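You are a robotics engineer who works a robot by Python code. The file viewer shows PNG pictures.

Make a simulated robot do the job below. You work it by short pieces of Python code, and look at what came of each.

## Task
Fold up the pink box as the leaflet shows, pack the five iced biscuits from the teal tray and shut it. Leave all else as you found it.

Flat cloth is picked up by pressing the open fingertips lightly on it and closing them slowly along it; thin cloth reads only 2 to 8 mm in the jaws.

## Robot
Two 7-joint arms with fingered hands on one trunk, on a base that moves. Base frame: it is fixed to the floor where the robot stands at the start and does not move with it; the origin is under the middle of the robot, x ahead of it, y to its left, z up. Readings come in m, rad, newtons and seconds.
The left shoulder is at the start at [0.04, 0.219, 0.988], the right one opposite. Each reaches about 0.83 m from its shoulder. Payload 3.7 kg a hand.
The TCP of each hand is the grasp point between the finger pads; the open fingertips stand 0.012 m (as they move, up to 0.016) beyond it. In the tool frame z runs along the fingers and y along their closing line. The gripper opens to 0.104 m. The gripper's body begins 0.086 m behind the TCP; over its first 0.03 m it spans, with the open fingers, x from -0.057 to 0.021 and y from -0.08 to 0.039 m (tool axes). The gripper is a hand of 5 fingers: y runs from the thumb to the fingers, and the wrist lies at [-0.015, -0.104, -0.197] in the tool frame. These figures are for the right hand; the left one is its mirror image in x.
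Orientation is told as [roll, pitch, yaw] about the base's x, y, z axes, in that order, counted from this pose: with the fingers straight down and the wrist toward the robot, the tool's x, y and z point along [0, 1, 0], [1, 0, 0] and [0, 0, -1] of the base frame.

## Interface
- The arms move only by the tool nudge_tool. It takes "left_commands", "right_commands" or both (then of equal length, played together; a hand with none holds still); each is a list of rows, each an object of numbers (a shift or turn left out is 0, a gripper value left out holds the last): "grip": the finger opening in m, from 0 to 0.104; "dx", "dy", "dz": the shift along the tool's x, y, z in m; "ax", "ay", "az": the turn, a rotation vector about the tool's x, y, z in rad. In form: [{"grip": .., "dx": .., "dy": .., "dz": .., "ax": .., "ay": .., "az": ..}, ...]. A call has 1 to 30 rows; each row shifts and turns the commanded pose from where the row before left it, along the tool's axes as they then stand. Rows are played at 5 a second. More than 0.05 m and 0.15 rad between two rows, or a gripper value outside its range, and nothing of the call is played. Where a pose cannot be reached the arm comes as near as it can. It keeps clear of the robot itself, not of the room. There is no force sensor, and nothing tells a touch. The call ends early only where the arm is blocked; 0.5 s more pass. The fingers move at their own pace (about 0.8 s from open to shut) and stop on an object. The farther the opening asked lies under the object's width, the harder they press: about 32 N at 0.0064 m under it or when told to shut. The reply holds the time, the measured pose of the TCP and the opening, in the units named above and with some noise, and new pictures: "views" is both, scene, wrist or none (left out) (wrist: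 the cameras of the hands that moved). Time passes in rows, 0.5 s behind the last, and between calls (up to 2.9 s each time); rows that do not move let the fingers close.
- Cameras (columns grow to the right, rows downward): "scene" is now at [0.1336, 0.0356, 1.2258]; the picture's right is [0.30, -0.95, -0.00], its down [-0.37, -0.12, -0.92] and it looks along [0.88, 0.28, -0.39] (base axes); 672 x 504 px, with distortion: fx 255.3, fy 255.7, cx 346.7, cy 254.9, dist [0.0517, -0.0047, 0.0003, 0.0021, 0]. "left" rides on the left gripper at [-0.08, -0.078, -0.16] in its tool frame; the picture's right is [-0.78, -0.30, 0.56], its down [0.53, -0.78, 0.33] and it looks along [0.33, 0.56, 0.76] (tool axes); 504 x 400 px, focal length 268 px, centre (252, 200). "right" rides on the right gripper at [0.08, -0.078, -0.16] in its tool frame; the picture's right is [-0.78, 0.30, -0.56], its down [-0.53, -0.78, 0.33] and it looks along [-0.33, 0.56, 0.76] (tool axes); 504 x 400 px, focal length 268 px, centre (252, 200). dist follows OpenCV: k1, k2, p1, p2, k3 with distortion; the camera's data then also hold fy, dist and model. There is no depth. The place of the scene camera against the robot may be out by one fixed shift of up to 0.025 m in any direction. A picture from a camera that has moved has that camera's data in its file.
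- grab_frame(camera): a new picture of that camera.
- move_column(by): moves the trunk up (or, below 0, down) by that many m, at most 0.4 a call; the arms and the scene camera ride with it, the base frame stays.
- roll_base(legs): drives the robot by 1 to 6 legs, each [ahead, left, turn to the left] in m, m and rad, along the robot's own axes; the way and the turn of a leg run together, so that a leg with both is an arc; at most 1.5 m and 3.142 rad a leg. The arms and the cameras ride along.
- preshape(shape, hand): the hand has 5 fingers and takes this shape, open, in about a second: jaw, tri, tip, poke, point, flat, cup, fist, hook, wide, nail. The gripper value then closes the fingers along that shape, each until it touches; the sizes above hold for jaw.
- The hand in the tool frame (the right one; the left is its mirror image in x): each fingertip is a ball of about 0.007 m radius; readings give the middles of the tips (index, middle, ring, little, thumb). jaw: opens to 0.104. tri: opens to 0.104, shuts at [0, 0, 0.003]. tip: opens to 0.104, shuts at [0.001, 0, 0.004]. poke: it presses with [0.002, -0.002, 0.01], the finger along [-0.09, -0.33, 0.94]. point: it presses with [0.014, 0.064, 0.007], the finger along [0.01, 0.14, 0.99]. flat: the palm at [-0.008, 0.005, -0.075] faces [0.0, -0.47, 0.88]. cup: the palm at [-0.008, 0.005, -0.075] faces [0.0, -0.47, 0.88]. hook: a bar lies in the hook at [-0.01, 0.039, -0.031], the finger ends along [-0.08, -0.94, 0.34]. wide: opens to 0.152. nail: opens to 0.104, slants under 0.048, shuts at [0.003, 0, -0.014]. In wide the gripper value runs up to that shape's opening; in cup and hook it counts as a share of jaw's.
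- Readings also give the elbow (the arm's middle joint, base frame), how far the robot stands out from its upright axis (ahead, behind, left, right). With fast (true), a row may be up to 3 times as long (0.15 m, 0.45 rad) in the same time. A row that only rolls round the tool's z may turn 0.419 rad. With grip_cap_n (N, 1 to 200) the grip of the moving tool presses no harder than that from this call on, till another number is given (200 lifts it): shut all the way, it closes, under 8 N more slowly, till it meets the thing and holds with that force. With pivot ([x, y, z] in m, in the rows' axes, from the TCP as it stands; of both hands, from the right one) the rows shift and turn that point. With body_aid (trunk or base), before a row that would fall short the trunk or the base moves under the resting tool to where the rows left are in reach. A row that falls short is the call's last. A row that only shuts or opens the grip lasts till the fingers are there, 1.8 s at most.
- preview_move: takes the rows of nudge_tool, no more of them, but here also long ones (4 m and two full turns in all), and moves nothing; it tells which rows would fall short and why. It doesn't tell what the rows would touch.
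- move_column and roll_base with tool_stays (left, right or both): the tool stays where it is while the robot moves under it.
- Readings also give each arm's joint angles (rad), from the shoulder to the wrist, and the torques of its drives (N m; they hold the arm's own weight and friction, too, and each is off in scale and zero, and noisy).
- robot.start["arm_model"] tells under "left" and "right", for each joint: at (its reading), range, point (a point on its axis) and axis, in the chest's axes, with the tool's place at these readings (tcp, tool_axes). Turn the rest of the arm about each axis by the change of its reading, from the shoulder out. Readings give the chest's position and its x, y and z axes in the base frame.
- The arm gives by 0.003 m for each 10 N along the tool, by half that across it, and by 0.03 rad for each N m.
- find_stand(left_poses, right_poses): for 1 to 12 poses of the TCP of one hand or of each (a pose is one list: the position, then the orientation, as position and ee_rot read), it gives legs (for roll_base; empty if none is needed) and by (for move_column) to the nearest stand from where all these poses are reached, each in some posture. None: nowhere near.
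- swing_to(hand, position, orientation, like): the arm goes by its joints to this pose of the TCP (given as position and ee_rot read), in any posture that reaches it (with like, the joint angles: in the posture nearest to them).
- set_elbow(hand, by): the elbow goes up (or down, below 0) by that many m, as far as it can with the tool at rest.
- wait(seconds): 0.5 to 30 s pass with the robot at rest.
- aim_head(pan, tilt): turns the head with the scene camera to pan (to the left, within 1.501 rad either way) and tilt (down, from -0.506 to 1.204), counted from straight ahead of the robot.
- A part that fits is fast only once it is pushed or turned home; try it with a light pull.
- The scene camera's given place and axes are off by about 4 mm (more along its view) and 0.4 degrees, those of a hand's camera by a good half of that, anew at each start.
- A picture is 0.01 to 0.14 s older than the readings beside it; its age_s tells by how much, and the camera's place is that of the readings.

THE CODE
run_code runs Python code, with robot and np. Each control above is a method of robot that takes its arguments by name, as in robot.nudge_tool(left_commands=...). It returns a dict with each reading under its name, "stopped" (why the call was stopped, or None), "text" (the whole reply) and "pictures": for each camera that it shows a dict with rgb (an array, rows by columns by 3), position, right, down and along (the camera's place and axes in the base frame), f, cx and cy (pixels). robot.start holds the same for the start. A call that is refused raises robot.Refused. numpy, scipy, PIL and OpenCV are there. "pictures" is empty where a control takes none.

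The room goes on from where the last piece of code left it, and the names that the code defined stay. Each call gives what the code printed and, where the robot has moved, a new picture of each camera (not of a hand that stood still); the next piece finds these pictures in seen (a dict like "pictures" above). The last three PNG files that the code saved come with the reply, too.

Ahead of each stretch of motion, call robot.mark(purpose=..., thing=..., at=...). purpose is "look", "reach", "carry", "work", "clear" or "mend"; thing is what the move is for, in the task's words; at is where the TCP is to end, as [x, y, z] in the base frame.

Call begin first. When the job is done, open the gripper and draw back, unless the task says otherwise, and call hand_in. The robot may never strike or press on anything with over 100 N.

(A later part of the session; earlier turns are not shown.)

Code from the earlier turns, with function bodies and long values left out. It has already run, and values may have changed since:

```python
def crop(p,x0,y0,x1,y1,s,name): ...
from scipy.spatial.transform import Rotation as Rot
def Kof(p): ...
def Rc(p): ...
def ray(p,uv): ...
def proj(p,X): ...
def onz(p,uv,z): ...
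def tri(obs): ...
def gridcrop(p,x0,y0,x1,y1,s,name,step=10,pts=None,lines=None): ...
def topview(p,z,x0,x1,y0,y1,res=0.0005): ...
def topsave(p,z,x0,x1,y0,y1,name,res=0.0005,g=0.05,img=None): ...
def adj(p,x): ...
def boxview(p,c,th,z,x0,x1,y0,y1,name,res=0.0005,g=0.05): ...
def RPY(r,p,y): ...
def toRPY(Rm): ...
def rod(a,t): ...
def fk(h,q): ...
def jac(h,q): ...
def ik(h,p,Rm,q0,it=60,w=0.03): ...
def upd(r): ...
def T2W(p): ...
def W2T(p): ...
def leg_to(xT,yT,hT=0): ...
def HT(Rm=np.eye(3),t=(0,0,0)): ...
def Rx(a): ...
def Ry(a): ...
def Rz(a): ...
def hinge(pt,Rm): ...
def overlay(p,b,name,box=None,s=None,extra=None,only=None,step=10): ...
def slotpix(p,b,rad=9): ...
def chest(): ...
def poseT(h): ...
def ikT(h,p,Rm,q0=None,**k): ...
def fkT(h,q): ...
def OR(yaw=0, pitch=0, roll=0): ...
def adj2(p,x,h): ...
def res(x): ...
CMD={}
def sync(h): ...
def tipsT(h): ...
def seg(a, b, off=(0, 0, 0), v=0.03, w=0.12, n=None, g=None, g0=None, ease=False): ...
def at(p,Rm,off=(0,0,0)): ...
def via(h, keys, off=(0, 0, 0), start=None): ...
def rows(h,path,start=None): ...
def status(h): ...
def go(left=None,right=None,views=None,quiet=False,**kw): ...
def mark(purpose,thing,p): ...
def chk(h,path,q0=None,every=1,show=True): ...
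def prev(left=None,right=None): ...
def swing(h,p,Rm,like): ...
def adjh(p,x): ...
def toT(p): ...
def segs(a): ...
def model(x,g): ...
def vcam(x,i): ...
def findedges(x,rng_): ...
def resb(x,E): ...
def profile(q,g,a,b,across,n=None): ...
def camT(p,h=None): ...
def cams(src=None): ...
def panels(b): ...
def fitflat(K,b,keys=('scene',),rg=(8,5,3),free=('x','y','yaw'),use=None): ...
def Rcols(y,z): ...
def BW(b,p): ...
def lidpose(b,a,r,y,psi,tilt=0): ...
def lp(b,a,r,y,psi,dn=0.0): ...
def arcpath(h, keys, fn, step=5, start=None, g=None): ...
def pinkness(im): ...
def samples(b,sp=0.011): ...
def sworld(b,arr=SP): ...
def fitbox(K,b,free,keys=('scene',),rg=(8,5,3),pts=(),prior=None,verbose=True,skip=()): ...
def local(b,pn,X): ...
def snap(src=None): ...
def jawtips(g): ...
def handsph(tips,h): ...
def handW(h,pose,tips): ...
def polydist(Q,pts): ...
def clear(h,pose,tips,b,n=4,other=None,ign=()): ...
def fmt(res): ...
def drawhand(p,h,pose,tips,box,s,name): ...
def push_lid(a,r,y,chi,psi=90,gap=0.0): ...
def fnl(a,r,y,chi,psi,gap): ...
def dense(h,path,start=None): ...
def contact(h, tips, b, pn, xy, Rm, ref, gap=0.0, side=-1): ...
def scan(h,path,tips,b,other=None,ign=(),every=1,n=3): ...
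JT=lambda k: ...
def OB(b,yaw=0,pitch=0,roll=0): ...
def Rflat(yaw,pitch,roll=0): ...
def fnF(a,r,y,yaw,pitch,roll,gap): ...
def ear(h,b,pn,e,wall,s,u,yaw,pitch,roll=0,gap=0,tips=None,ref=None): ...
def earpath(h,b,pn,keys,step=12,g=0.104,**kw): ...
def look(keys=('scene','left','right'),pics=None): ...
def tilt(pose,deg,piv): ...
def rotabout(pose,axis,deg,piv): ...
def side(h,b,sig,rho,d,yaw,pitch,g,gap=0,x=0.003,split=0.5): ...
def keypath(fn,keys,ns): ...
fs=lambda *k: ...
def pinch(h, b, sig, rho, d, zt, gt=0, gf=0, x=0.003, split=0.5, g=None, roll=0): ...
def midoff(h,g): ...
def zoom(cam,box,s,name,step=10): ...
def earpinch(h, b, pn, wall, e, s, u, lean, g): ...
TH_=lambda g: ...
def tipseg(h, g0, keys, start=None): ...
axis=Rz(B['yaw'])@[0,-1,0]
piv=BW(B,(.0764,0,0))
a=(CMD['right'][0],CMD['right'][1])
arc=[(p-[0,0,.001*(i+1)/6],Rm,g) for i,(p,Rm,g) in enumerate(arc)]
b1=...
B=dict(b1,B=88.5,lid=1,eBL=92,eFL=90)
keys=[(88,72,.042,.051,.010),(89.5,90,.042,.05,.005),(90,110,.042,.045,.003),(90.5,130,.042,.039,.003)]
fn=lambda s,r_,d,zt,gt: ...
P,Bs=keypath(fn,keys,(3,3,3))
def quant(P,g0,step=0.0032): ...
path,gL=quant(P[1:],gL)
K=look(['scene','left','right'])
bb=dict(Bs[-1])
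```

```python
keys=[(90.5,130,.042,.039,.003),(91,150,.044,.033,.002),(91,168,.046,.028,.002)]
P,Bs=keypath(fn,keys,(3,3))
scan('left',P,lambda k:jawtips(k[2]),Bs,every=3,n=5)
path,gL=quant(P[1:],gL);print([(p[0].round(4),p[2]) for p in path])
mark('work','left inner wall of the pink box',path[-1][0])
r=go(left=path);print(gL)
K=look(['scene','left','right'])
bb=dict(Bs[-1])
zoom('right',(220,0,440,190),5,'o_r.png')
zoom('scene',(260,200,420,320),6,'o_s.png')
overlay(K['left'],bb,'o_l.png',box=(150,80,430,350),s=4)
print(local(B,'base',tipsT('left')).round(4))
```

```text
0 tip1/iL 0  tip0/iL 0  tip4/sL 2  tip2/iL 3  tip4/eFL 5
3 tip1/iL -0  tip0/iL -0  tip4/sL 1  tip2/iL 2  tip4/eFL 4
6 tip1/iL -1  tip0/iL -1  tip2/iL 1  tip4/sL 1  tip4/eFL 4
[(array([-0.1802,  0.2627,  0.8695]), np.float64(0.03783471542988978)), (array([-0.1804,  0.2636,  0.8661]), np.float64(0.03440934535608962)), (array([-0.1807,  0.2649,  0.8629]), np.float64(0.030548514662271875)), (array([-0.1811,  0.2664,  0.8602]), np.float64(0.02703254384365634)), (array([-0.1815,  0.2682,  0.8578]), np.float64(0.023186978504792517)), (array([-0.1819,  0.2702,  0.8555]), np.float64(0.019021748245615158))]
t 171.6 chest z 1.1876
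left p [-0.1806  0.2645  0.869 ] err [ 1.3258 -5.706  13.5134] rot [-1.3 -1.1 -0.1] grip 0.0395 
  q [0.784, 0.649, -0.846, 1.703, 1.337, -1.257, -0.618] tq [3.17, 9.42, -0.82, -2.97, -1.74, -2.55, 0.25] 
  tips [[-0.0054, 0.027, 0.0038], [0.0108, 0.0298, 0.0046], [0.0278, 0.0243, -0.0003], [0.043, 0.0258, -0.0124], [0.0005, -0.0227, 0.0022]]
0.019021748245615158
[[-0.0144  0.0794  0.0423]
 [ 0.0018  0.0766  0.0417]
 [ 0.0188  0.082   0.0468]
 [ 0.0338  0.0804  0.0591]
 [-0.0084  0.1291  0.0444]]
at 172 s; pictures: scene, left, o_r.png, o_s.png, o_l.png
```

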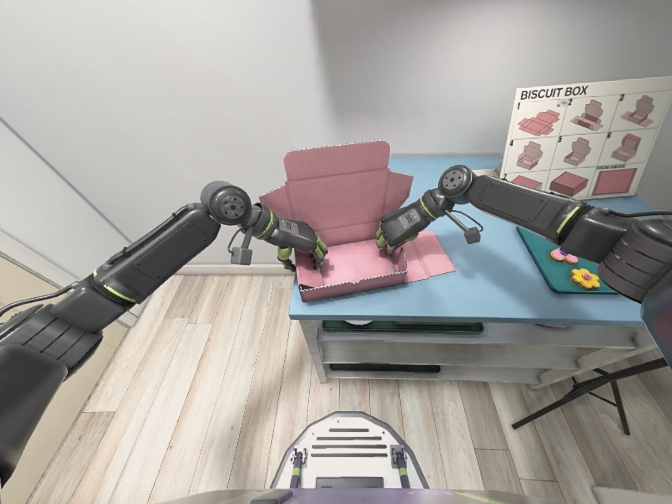

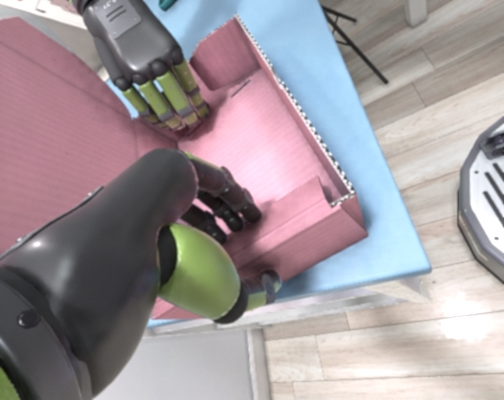

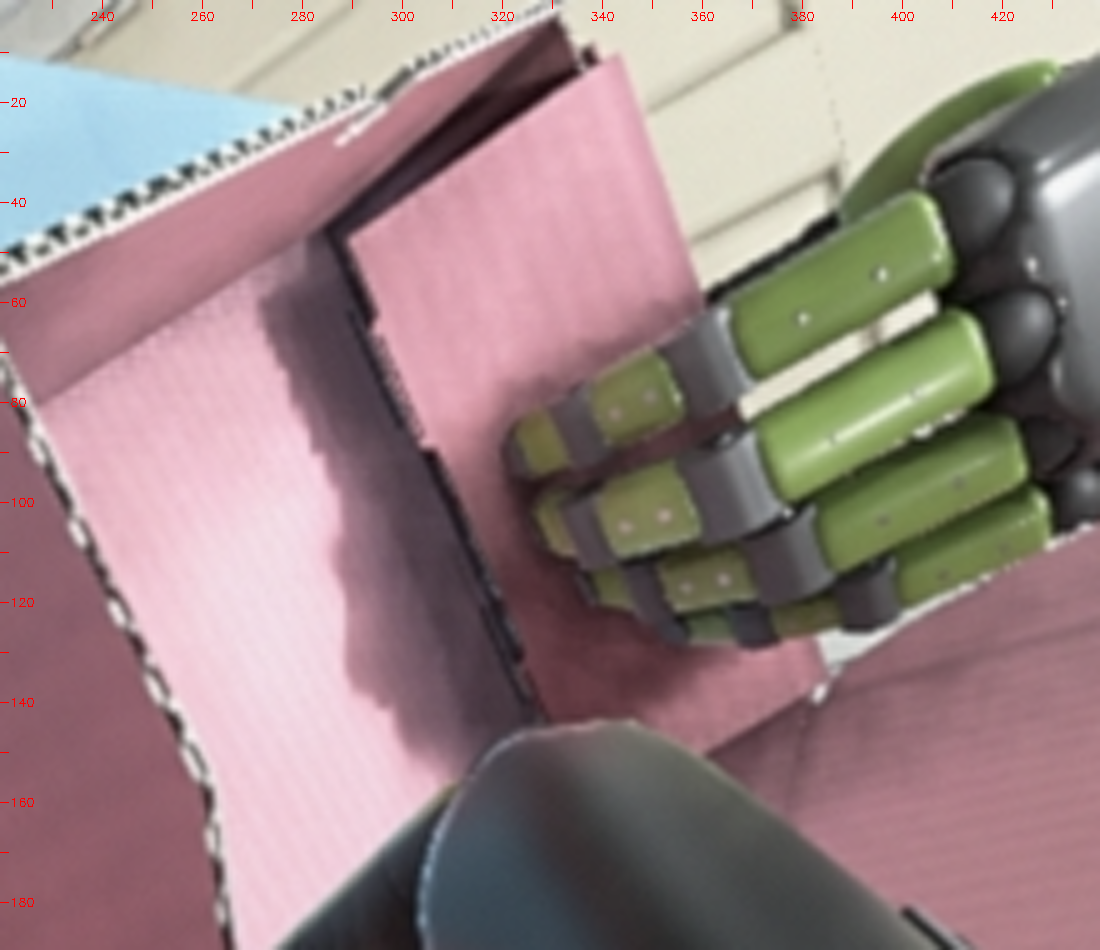

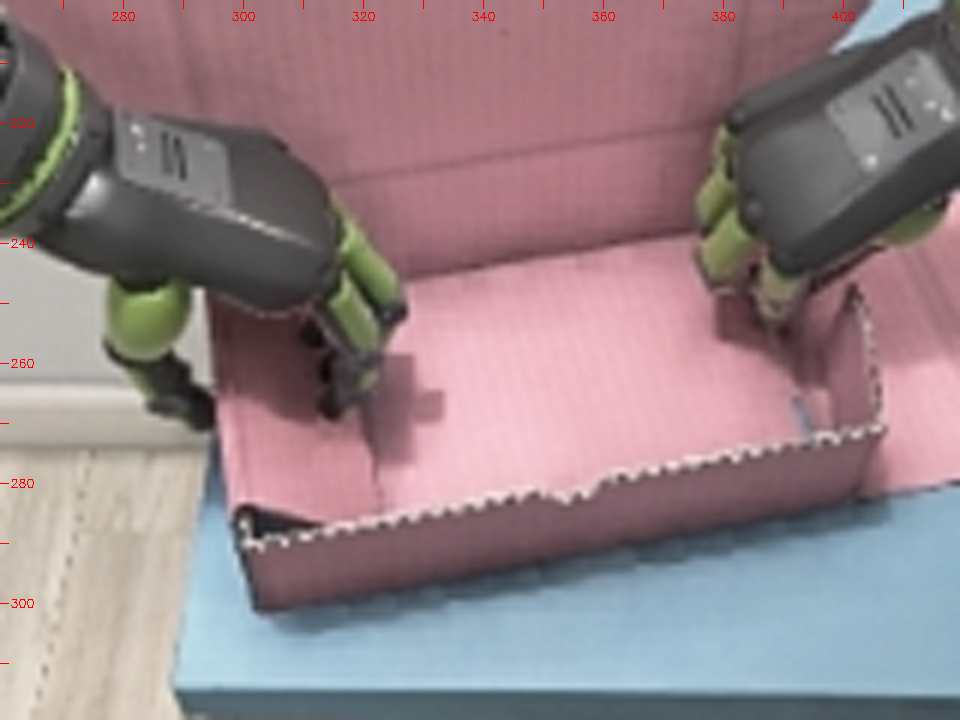

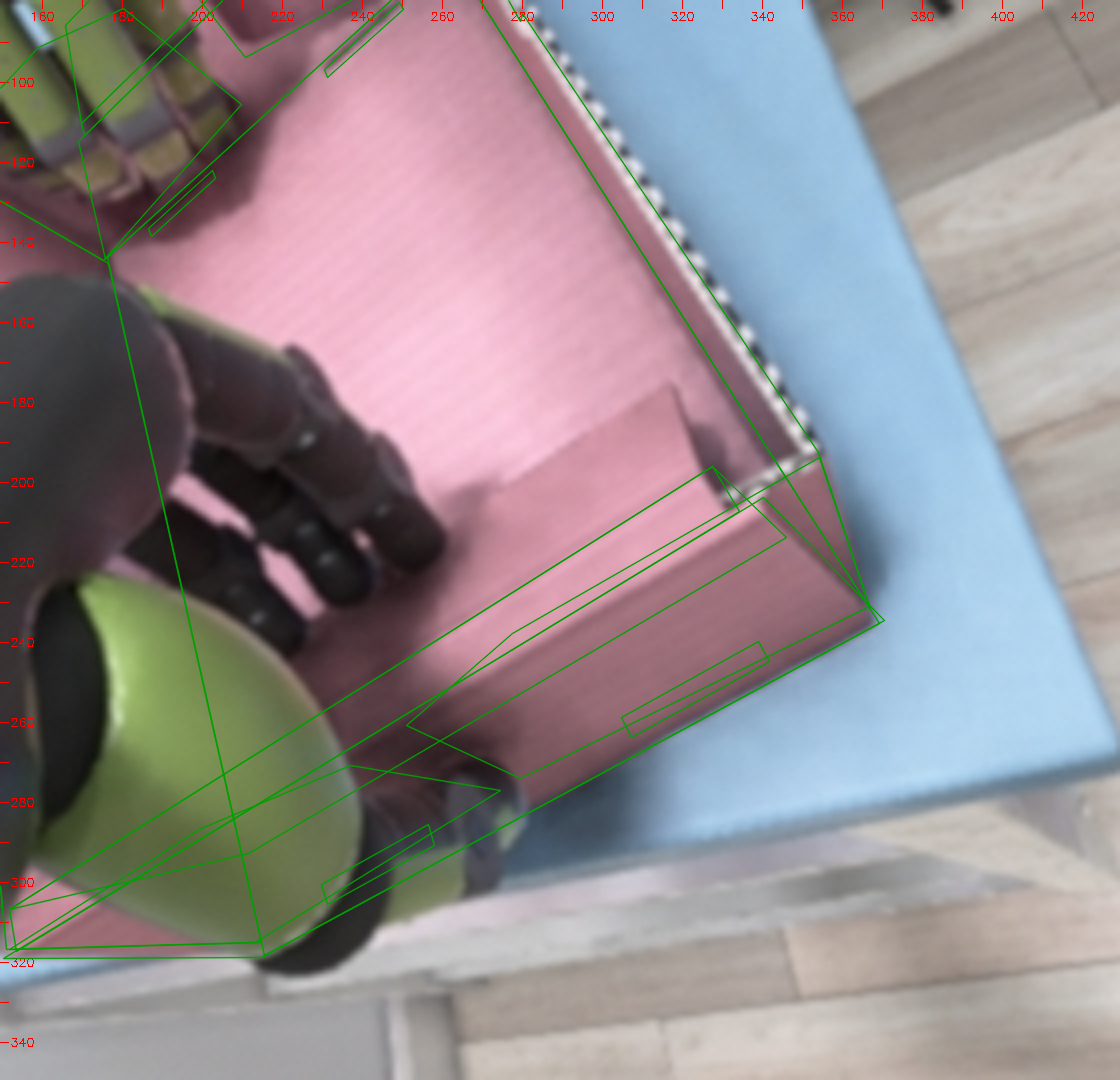

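```python
zoom('right',(305,0,365,50),18,'o_r.png',step=5)
zoom('left',(305,165,375,245),14,'o_l.png',step=5)
pts=[('left','iL',(-.071,.2632),(317,175)),('right','iL',(-.071,.2632),(289,47.5)),('left','sL',(-.0775,.12),(369.5,235.5))]
b1=fitbox(K,dict(B,sL=90,r1L=65,r2L=70),['x','y','yaw','F','B','sL','r1L','r2L'],keys=('scene','left','right'),rg=(4,3),pts=pts,skip=('eFR','eBR'))
zoom('right',(360,115,410,160),18,'o_s.png',step=5)
print(local(b1,'iL',tipsT('left')).round(4));status('right')
```

```text
fit {'x': (-0.1482, 0.0002), 'y': (0.162, 0.0002), 'yaw': (12.8, 0.1), 'F': (82.1, 0.3), 'B': (88.4, 0.1), 'sL': (88.5, 0.4), 'r1L': (54.2, 3.1), 'r2L': (83.7, 3.2)} {'scene': 129, 'left': 61, 'right': 50} 0.74
[[-0.0144  0.2437 -0.0043]
 [ 0.0018  0.2461 -0.0059]
 [ 0.0188  0.2386 -0.0055]
 [ 0.0338  0.2308 -0.0151]
 [-0.0085  0.2079  0.0303]]
right p [-0.0995  0.0493  0.8386] err [-0.3842  0.2622  2.1521] rot [ 0.2  0.1 -0.3] grip 0.0 
  q [1.232, 0.548, -1.499, 1.145, 2.046, -1.07, -1.77] tq [14.88, 1.55, 5.65, 1.37, 0.1, -0.4, -0.27] 
  tips [[0.0062, 0.0044, 0.0053], [-0.0116, 0.0043, 0.0037], [-0.0282, 0.002, 0.0007], [-0.0415, 0.0011, -0.0113], [-0.0004, -0.008, 0.0021]]
at 172 s; pictures: o_r.png, o_l.png, o_s.png
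```

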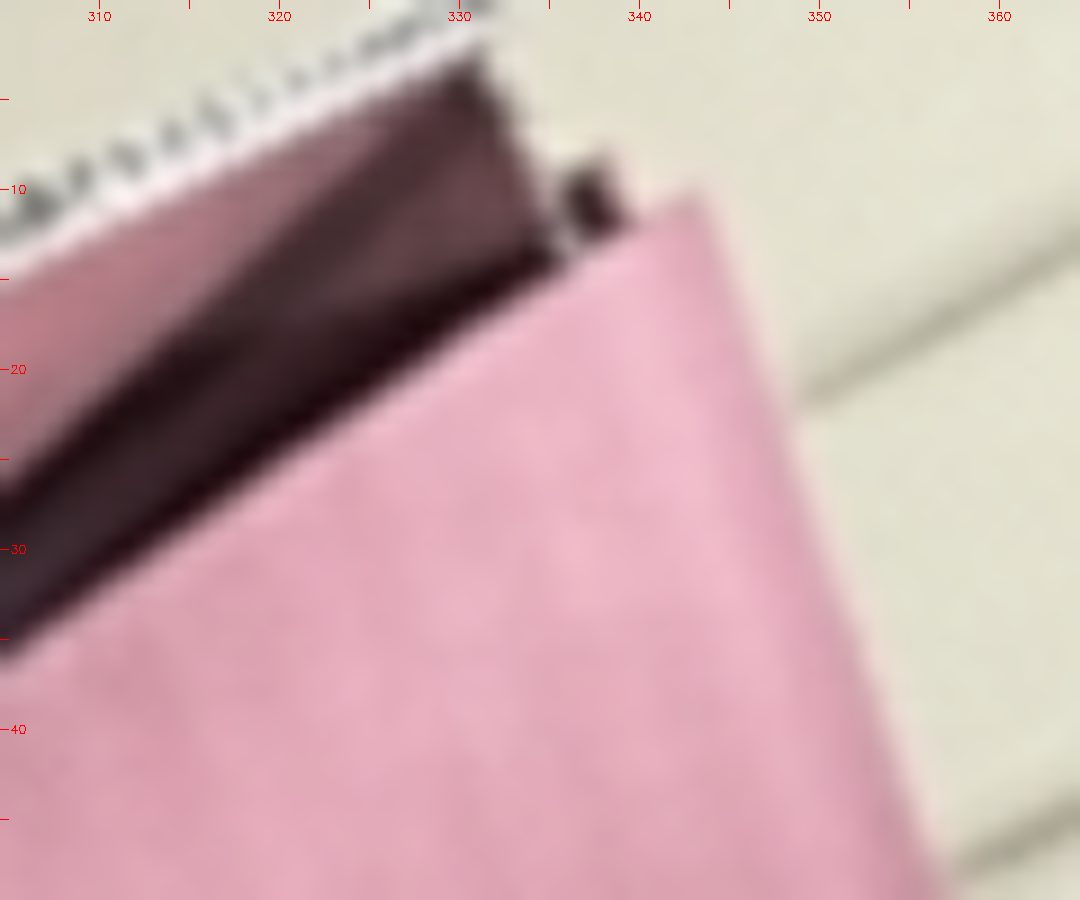

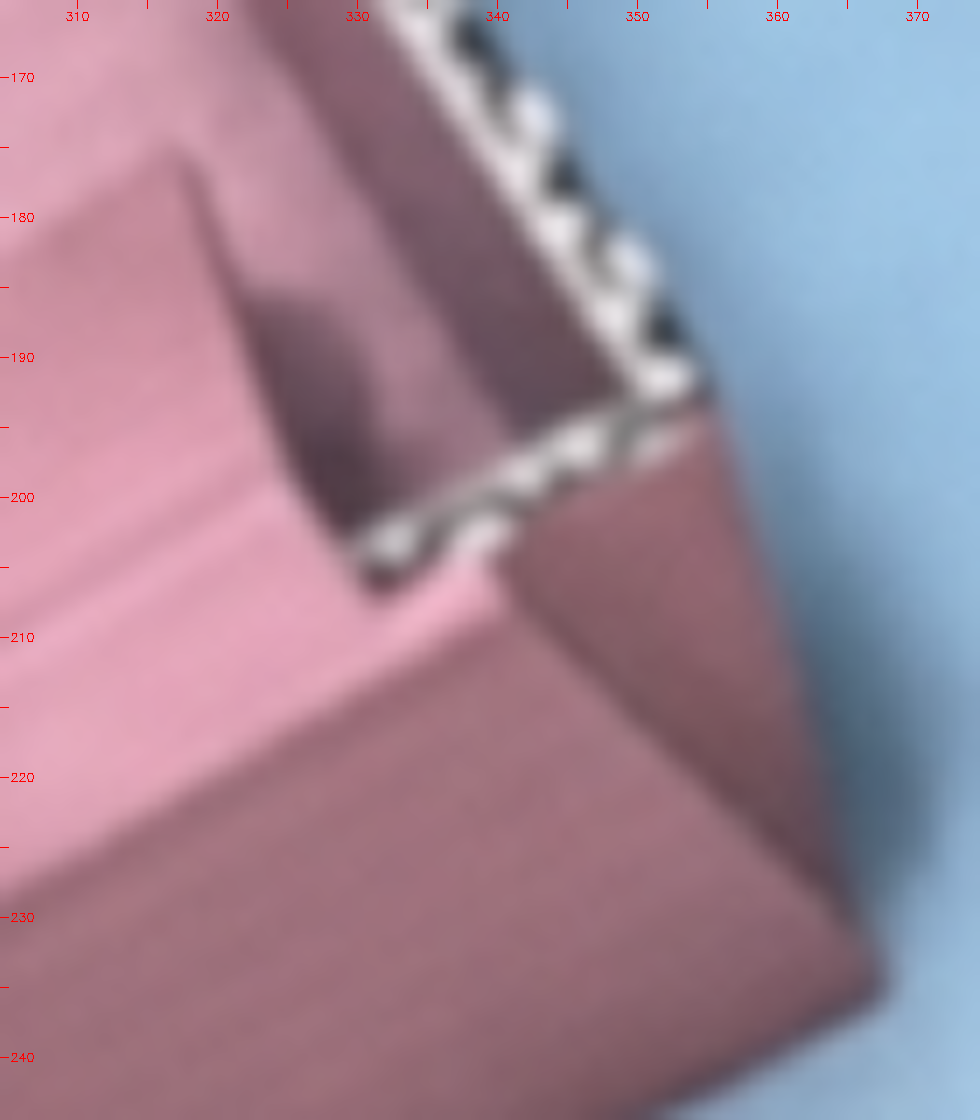

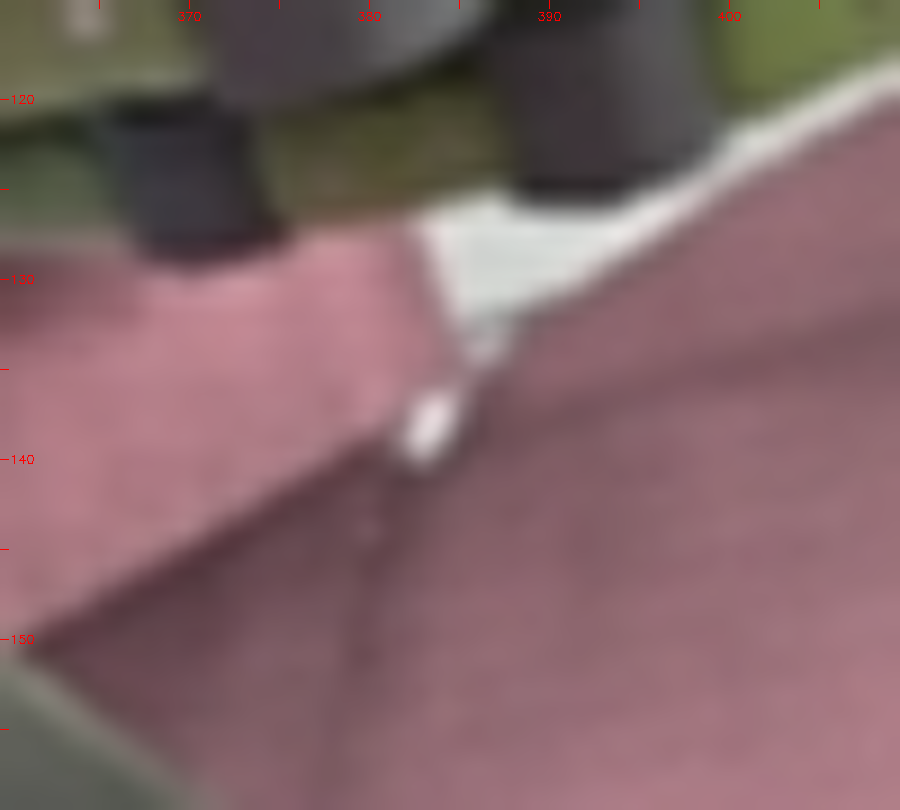

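```python
B=dict(b1,r1L=60,r2L=78)
p0,R0_=poseT('left');ax=Rz(B['yaw'])@[1,0,0]
pt,Rt=rotabout((p0,R0_),ax,3.6,BW(B,(0,.12,0)))
Rt=Rot.from_rotvec(ax*np.radians(1.5)).as_matrix()@R0_
tgt=(pt+[0,0,-.0035],Rt)
print(local(B,'base',[CMD['left'][0],p0,tgt[0]]).round(4))
path=seg(CMD['left'],tgt,n=4)
mark('mend','left side wall of the pink box',tgt[0])
r=go(left=path)
K=look(['scene','left','right'])
zoom('right',(220,0,440,190),5,'o_r.png')
zoom('left',(290,150,390,260),10,'o_l.png',step=5)
b1=fitbox(K,dict(B,sL=91),['x','y','yaw','F','B','sL'],keys=('scene','left','right'),rg=(4,3),skip=('eFR','eBR'))
print(local(b1,'base',tipsT('left')).round(4));status('right')
```

```text
[[-0.0091  0.113   0.0329]
 [-0.009   0.1072  0.0464]
 [-0.009   0.1043  0.042 ]]
t 172.9 chest z 1.1897
left p [-0.1805  0.2618  0.8696] err [-0.4847  0.0998  4.9984] rot [-0.4  0.1  0. ] grip 0.0399 
  q [0.798, 0.635, -0.859, 1.705, 1.314, -1.274, -0.59] tq [9.63, 4.81, 3.67, 1.48, -0.03, -0.07, 0.4] 
  tips [[-0.0065, 0.0259, 0.0039], [0.0111, 0.0281, 0.004], [0.028, 0.0241, 0.0003], [0.043, 0.0258, -0.0124], [0.0005, -0.0258, 0.0019]]
fit {'x': (-0.1494, 0.0002), 'y': (0.1625, 0.0002), 'yaw': (12.9, 0.1), 'F': (82.4, 0.3), 'B': (88.8, 0.1), 'sL': (89.3, 0.4)} {'scene': 139, 'left': 65, 'right': 37} 0.65
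[[-0.0147  0.0779  0.0423]
 [ 0.0029  0.0757  0.0423]
 [ 0.0198  0.0795  0.0463]
 [ 0.0347  0.0774  0.0591]
 [-0.0076  0.1295  0.0458]]
right p [-0.0996  0.0492  0.8381] err [-0.5293  0.092   1.6521] rot [ 0.1 -0.  -0.2] grip 0.0 
  q [1.234, 0.553, -1.501, 1.15, 2.044, -1.068, -1.766] tq [15.34, 0.73, 6.81, 1.81, 0.32, 0.23, -0.31] 
  tips [[0.0055, 0.0037, 0.0046], [-0.0116, 0.0043, 0.0037], [-0.0282, 0.002, 0.0007], [-0.0415, 0.0011, -0.0113], [0.0013, -0.0078, 0.0031]]
at 173 s; pictures: scene, o_r.png, o_l.png
```

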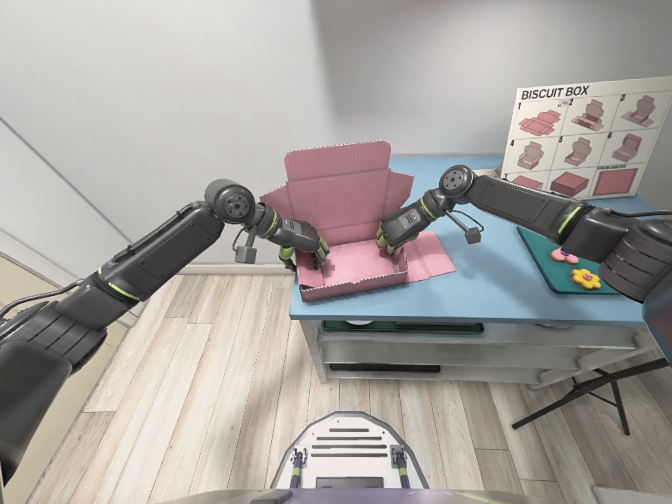

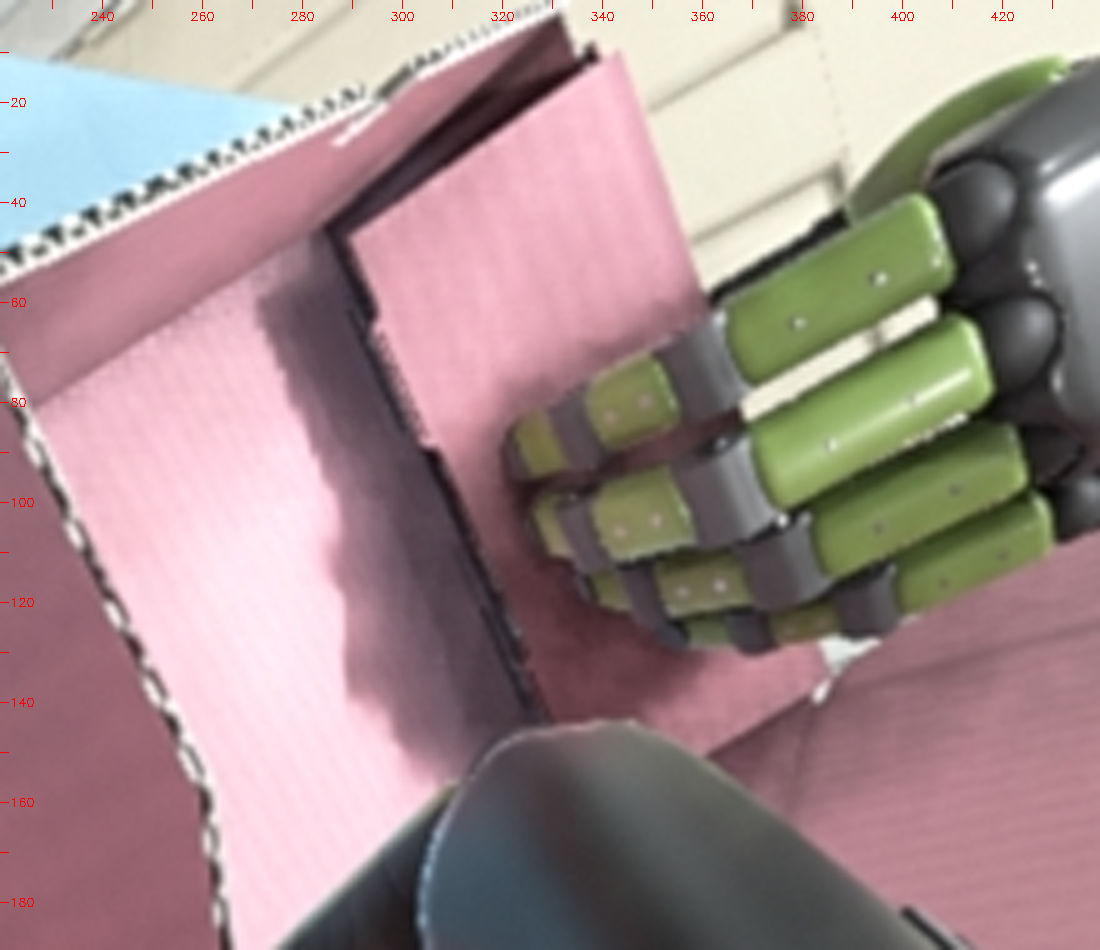

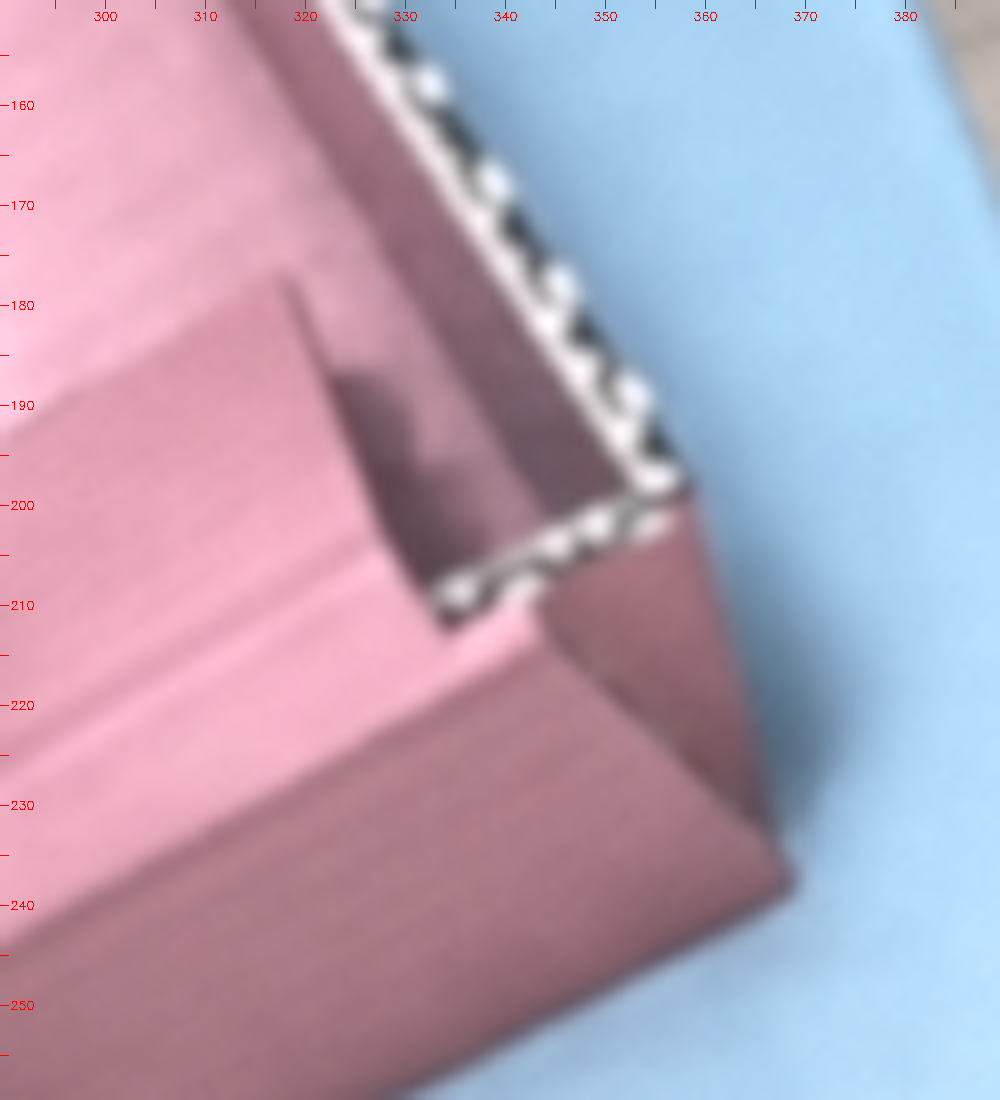

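```python
B=dict(b1)
c=CMD['right'];mark('clear','back right ear of the pink box',c[0])
r=go(right=[(c[0]+[0,0,.002],c[1],0.022)])
K=look(['scene','left','right'])
b1=fitbox(K,dict(B),['x','y','yaw','F','B','sL'],keys=('scene','left','right'),rg=(6,4,3),skip=('eFR','eBR'))
zoom('right',(220,0,440,190),5,'o_r.png');status('left')
```

```text
t 173.6 chest z 1.1897
right p [-0.0999  0.0489  0.8384] err [-0.7954 -0.1512 -0.0479] rot [-0.   0.1 -0.1] grip 0.0031 
  q [1.234, 0.553, -1.501, 1.152, 2.042, -1.072, -1.766] tq [16.57, 1.07, 7.36, 1.37, 0.52, 0.2, -0.31] 
  tips [[0.0054, 0.0064, 0.0035], [-0.011, 0.0064, 0.0032], [-0.0283, 0.0051, -0.0001], [-0.0427, 0.0044, -0.0129], [0.0004, -0.0127, 0.0032]]
fit {'x': (-0.1494, 0.0002), 'y': (0.1622, 0.0003), 'yaw': (13.0, 0.1), 'F': (82.7, 0.3), 'B': (88.5, 0.1), 'sL': (88.8, 0.4)} {'scene': 140, 'left': 65, 'right': 43} 0.69
left p [-0.1806  0.2618  0.8695] err [-0.5818  0.1238  4.8984] rot [-0.4  0.1  0. ] grip 0.0393 
  q [0.798, 0.635, -0.859, 1.709, 1.312, -1.272, -0.588] tq [9.49, 5.13, 3.29, 1.36, -0.01, -0.3, 0.37] 
  tips [[-0.0065, 0.0259, 0.0039], [0.0111, 0.0281, 0.004], [0.028, 0.0241, 0.0003], [0.043, 0.0258, -0.0124], [0.0005, -0.0258, 0.0019]]
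at 174 s; pictures: scene, right, o_r.png
```

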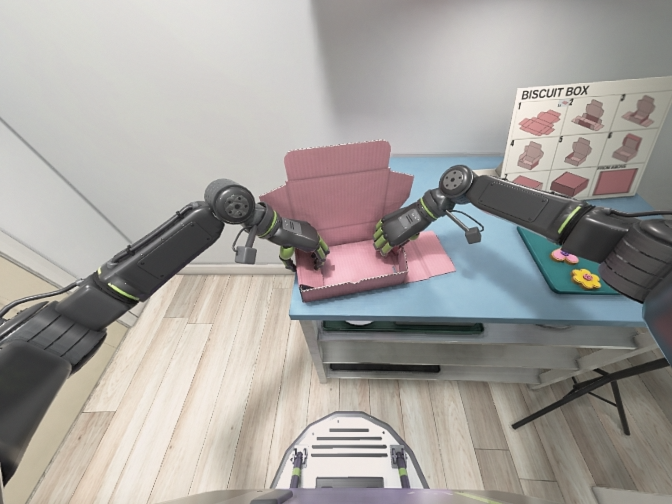

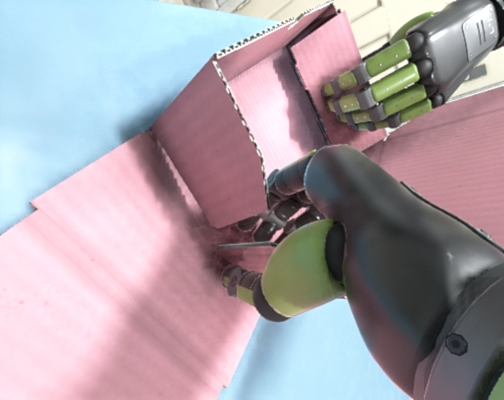

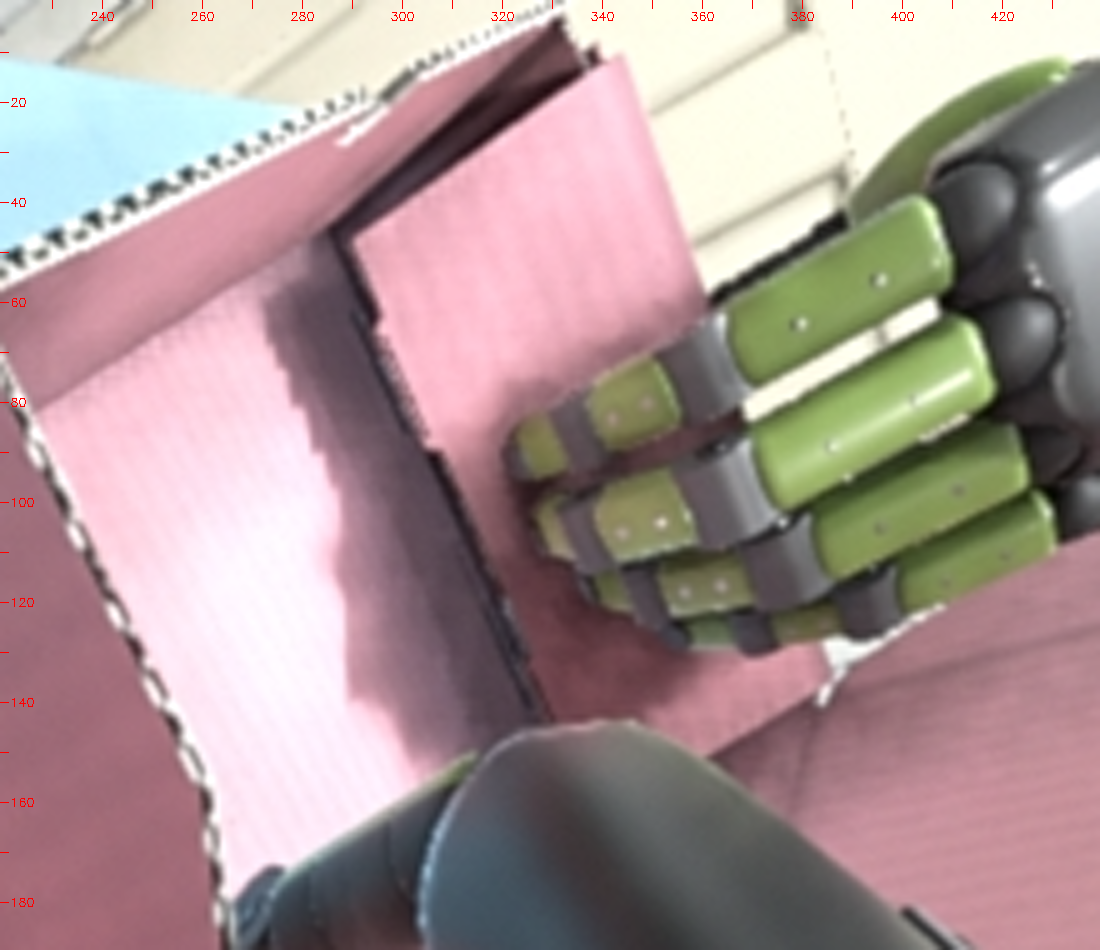

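```python
B=dict(b1)
b2=fitbox(K,B,['eFR'],keys=('scene','right'),rg=(5,3),pts=[('right','eFR',(-.128,-.1895),(264,206)),('right','eFR',(-.0785,-.1895),(215,228))])
overlay(K['right'],dict(b2,eBR=78),'o_r.png',box=(130,40,330,300),s=4)
B=dict(b2,eBR=79)
psF,bF=earpinch('right',B,'eFR',B['F'],B['eFR'],.046,.0115,-4,.036)
print(psF[1].round(2),local(B,'base',psF[0]))
print(fmt(clear('right',psF,jawtips(.036),B,6)))
mid=(0.5*(CMD['right'][0]+psF[0])+Rz(B['yaw'])@[0,-.002,.004])
k0=(CMD['right'][0]+[0,0,.004],CMD['right'][1],.036)
path=[k0]+seg(k0,psF,n=4)
scan('right',path,jawtips(.036),B,n=4);chk('right',path,every=2)
```

```text
fit {'eFR': (77.9, 0.8)} {'scene': 136, 'right': 41} 0.92
[[-0.98 -0.02  0.19]
 [-0.01  1.    0.03]
 [-0.19  0.03 -0.98]] [[-0.0339 -0.1266  0.0206]]
tip0/base 9  tip4/sR 10  tip0/table 11  tip1/base 12  tip3/eBR 13  f3/eBR 16
0 tip0/base 8  tip0/table 9  tip4/sR 10  tip4/eBR 11
1 tip0/base 8  tip4/sR 10  tip0/table 10  tip4/eBR 10
2 tip0/base 9  tip4/eFR 9  tip4/sR 10  tip0/table 10
3 tip0/base 9  tip4/sR 10  tip0/table 11  tip1/base 13
4 tip0/base 9  tip4/sR 10  tip0/table 11  tip1/base 12
0 [-0.099  0.049  0.842] [ 1.2   0.55 -1.43  1.15  1.98 -1.11 -1.75] err 0.000 0.00 mg 0.88 [-0.34 -0.21  1.09]
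2 [-0.127  0.04   0.843] [ 1.13  0.68 -1.38  1.39  1.84 -0.98 -1.4 ] err 0.000 0.00 mg 1.02 [-0.36 -0.25  1.08]
4 [-0.154  0.031  0.843] [ 1.09  0.79 -1.38  1.6   1.68 -0.86 -1.03] err 0.000 0.00 mg 0.91 [-0.39 -0.28  1.08]
at 174 s; pictures: o_r.png
```

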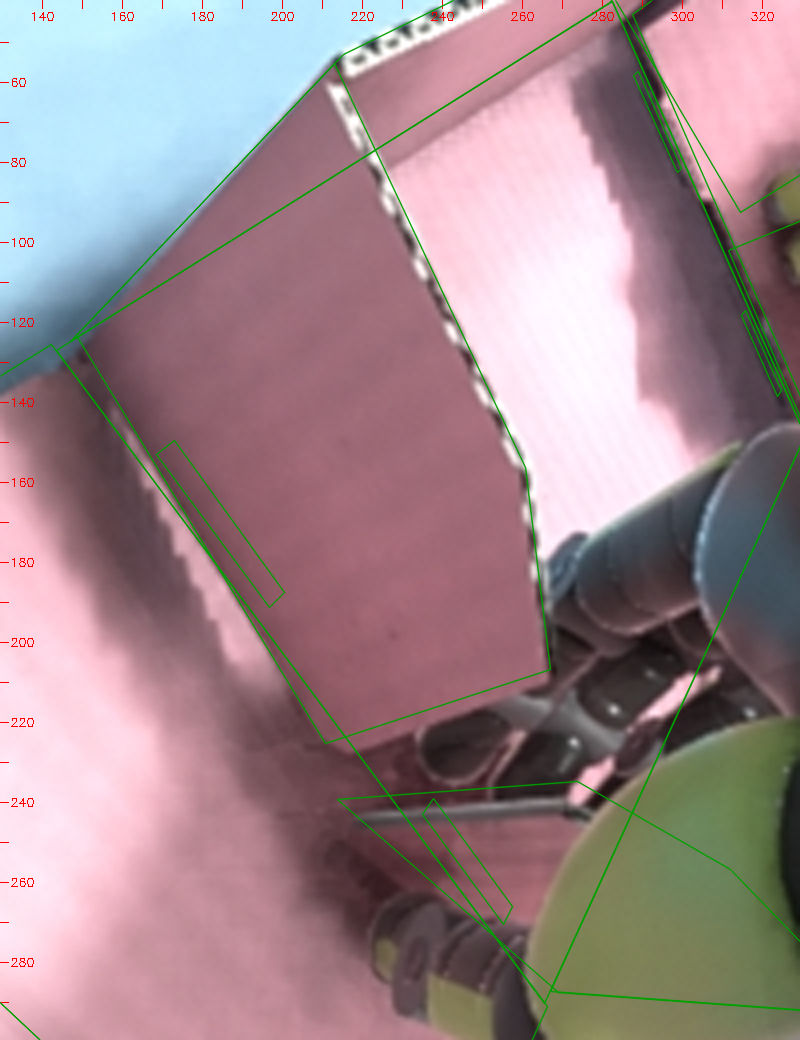

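```python
psF,bF=earpinch('right',B,'eFR',B['F'],B['eFR'],.046,.0105,-4,.036)
psF=(psF[0],Rz(-3)@psF[1],.036)
k0=(CMD['right'][0]+[0,0,.004],CMD['right'][1],.036)
path=[k0]+seg(k0,psF,n=4)+[(psF[0],psF[1],.016),(psF[0],psF[1],0.0),(psF[0],psF[1],None)]
mark('reach','front right ear of the pink box',psF[0])
r=go(right=path)
K=look(['scene','left','right'])
b1=fitbox(K,dict(B),['x','y','yaw','F','B','sL'],keys=('scene','left','right'),rg=(6,4,3),skip=('eFR','eBR'))
status('left');print(local(b1,'eFR',tipsT('right')).round(4))
```

```text
t 177.5 chest z 1.1902
right p [-0.1548  0.0292  0.8408] err [-0.9271 -1.9792 -1.3967] rot [ 0.  -0.   0.3] grip 0.0 
  q [1.278, 0.81, -1.656, 1.634, 1.77, -0.684, -0.984] tq [14.89, 0.76, 9.46, 2.59, 0.75, 0.96, -0.19] 
  tips [[0.0057, 0.004, 0.0037], [-0.0106, 0.0054, 0.0027], [-0.0283, 0.0024, 0.0006], [-0.0428, 0.0031, -0.0119], [0.0007, -0.008, 0.0033]]
fit {'x': (-0.1495, 0.0002), 'y': (0.1629, 0.0002), 'yaw': (12.6, 0.1), 'F': (82.0, 0.2), 'B': (88.6, 0.1), 'sL': (89.6, 0.4)} {'scene': 137, 'left': 65, 'right': 54} 0.44
left p [-0.1805  0.2618  0.8694] err [-0.4847  0.0998  4.7984] rot [-0.2  0.1  0.1] grip 0.0386 
  q [0.798, 0.635, -0.86, 1.707, 1.311, -1.274, -0.588] tq [9.44, 4.34, 3.58, 1.49, 0.1, 0.07, 0.38] 
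  tips [[-0.0065, 0.0259, 0.0039], [0.0111, 0.0281, 0.004], [0.028, 0.0241, 0.0003], [0.043, 0.0258, -0.0124], [0.0, -0.0255, 0.0031]]
[[-0.0845 -0.1574  0.0014]
 [-0.0865 -0.1737  0.0022]
 [-0.0897 -0.1911 -0.0015]
 [-0.103  -0.2048 -0.0013]
 [-0.0853 -0.1619 -0.0108]]
at 177 s; pictures: scene, right
```

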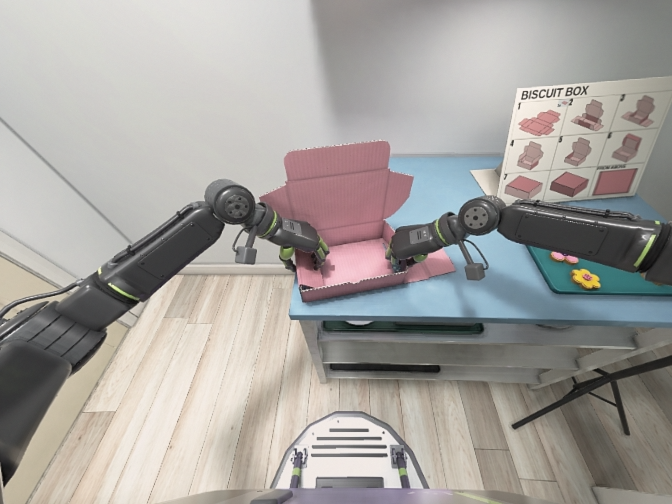

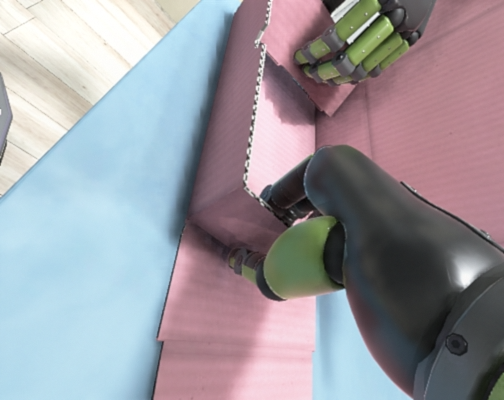

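```python
B=dict(b1,eFR=75)
axis=Rz(B['yaw'])@[0,1,0];piv=BW(B,(-.0764,0,0));a=(CMD['right'][0],CMD['right'][1])
arc=[(*rotabout(a,axis,d,piv),None) for d in np.linspace(0,7,5)[1:]]
arc=[(p-[0,0,.0015*(i+1)/4],Rm,g) for i,(p,Rm,g) in enumerate(arc)]
print(local(B,'base',arc[-1][0]+jawtips(.002)@arc[-1][1].T).round(4))
mark('work','front wall of the pink box',arc[-1][0])
r=go(right=arc)
K=look(['scene','left','right'])
b1=fitbox(K,dict(B,F=86),['x','y','yaw','F','B','sL'],keys=('scene','left','right'),rg=(6,4,3),skip=('eFR','eBR'))
status('left');print(local(b1,'base',tipsT('right')).round(4));print(local(b1,'base',tipsT('left')).round(4))
zoom('left',(230,130,390,290),6,'o_l.png')
```

```text
[[-0.0345 -0.1184  0.0082]
 [-0.0181 -0.1227  0.0095]
 [-0.0027 -0.1257  0.0147]
 [ 0.0114 -0.1273  0.0279]
 [-0.0331 -0.1363  0.0097]]
t 178.9 chest z 1.187
right p [-0.1521  0.0312  0.835 ] err [-0.1808 -0.4336 -0.2689] rot [-0.2 -0.1  0.2] grip 0.0 
  q [1.306, 0.74, -1.67, 1.518, 1.881, -0.798, -1.005] tq [13.37, -0.31, 7.67, 1.92, 0.63, 0.87, -0.23] 
  tips [[0.004, 0.0042, 0.0029], [-0.0112, 0.0047, 0.0042], [-0.0283, 0.0024, 0.0006], [-0.0423, 0.0018, -0.012], [-0.0004, -0.0083, 0.0024]]
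fit {'x': (-0.1486, 0.0001), 'y': (0.163, 0.0002), 'yaw': (12.8, 0.1), 'F': (85.6, 0.2), 'B': (88.7, 0.1), 'sL': (89.1, 0.4)} {'scene': 137, 'left': 90, 'right': 59} 0.39
left p [-0.1813  0.2618  0.8661] err [-1.3093  0.0977  1.4984] rot [0.2 0.2 0.1] grip 0.0354 
  q [0.799, 0.635, -0.862, 1.707, 1.309, -1.279, -0.585] tq [11.72, 2.9, 5.05, 2.71, 0.86, 0.65, 0.44] 
  tips [[-0.0055, 0.0234, 0.0042], [0.0117, 0.0252, 0.0037], [0.0282, 0.0236, 0.0001], [0.043, 0.0234, -0.0116], [0.0002, -0.023, 0.0022]]
[[-0.0351 -0.1228  0.0091]
 [-0.0202 -0.1262  0.009 ]
 [-0.0046 -0.1326  0.014 ]
 [ 0.0079 -0.1364  0.0277]
 [-0.034  -0.136   0.0101]]
[[-0.0155  0.0803  0.0383]
 [ 0.0017  0.0785  0.0389]
 [ 0.0182  0.08    0.0428]
 [ 0.0329  0.0797  0.0546]
 [-0.0099  0.1266  0.0422]]
at 179 s; pictures: scene, right, left, o_l.png
```

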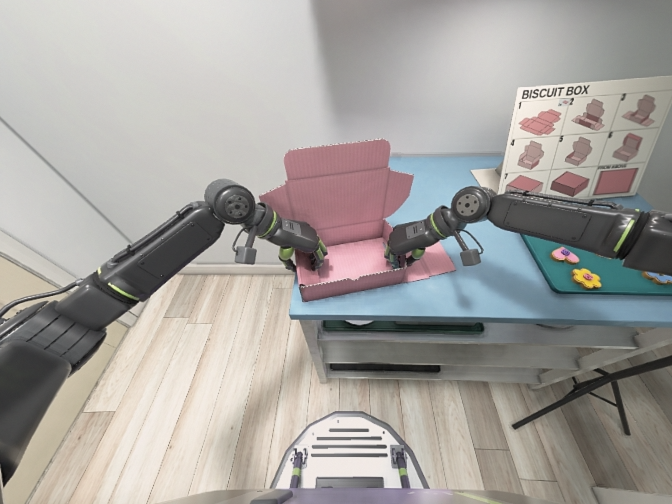

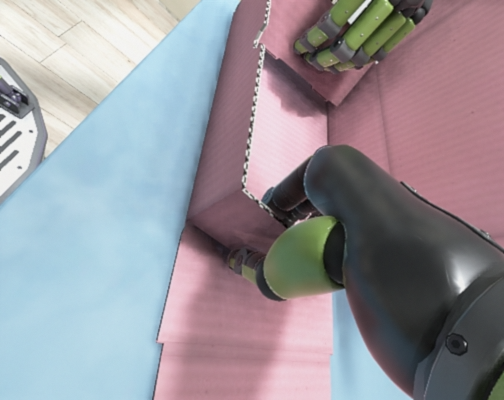

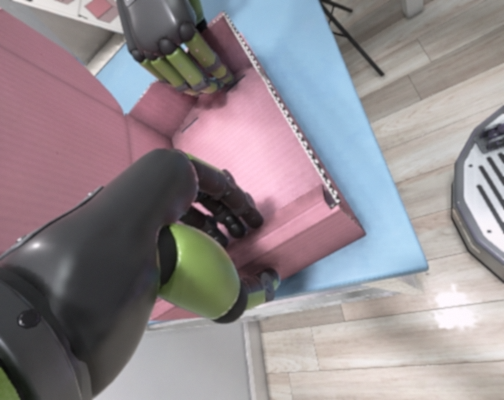

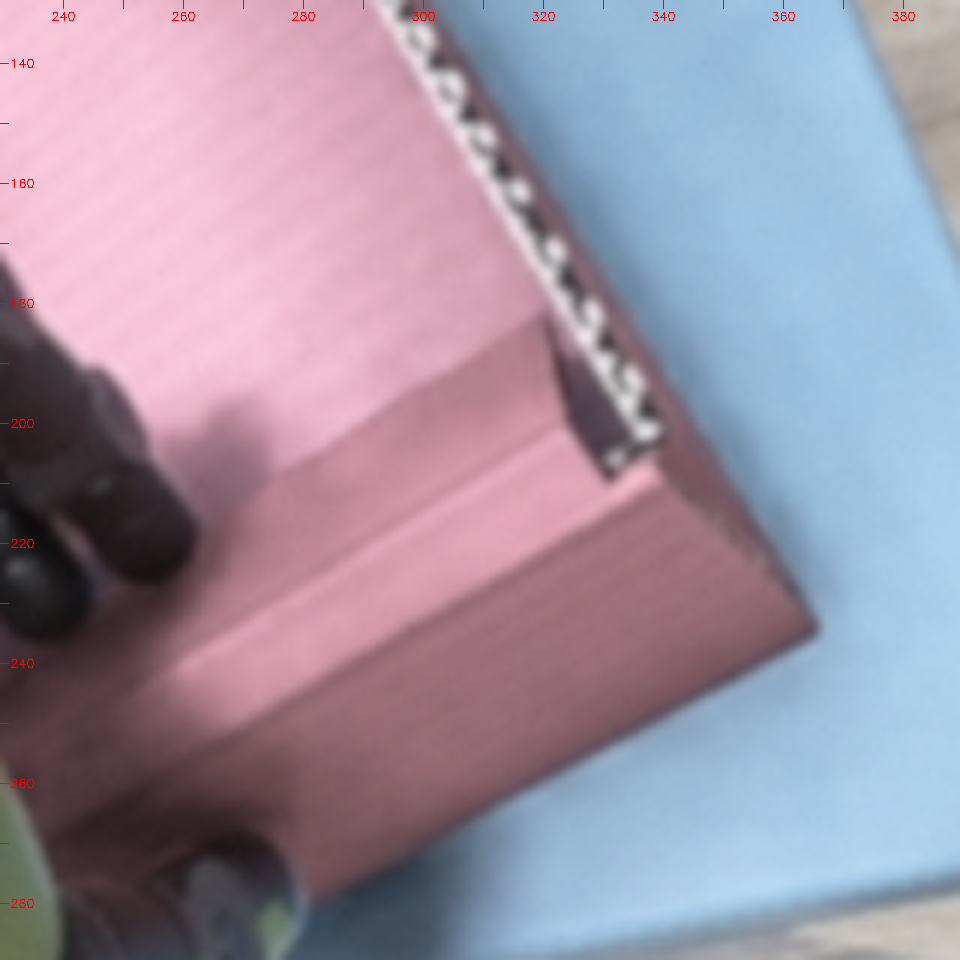

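```python
B=dict(b1,F=88.5)
tp=jawtips(.008)
tgt=(BW(B,(-.009,.1165,.031)),OB(B,-90,-2))
c=CMD['left'];print(local(B,'base',[c[0]]).round(4))
mid=(BW(B,(-.009,.109,.0345)),OB(B,-90,-1.5))
path=seg(c,mid,n=4,g=.016,g0=.019)
path=[(p,Rm,None) for p,Rm,g in path];path[0]=(path[0][0],path[0][1],.012)
mark('work','left inner wall of the pink box',tgt[0])
r=go(left=path,grip_cap_n=15)
K=look(['scene','left','right'])
print(local(B,'base',tipsT('left')).round(4))
zoom('left',(230,130,390,290),6,'o_l.png');zoom('right',(240,0,420,150),6,'o_r.png')
```

```text
[[-0.0088  0.1031  0.042 ]]
t 180.5 chest z 1.1872
left p [-0.1827  0.2721  0.8626] err [-1.2714  4.765   5.4834] rot [0.3 0.  0.4] grip 0.0245 
  q [0.784, 0.653, -0.852, 1.698, 1.325, -1.272, -0.607] tq [9.4, 1.18, 3.33, 2.21, 0.85, 1.46, 0.43] 
  tips [[-0.0062, 0.0152, 0.0032], [0.0111, 0.0163, 0.0026], [0.0282, 0.0177, -0.0014], [0.0434, 0.0196, -0.0122], [-0.0009, -0.0132, 0.001]]
[[-0.0153  0.0988  0.0363]
 [ 0.002   0.0978  0.0369]
 [ 0.0191  0.0964  0.0408]
 [ 0.0344  0.0943  0.0516]
 [-0.0102  0.1271  0.0394]]
at 181 s; pictures: scene, left, o_l.png, o_r.png
```

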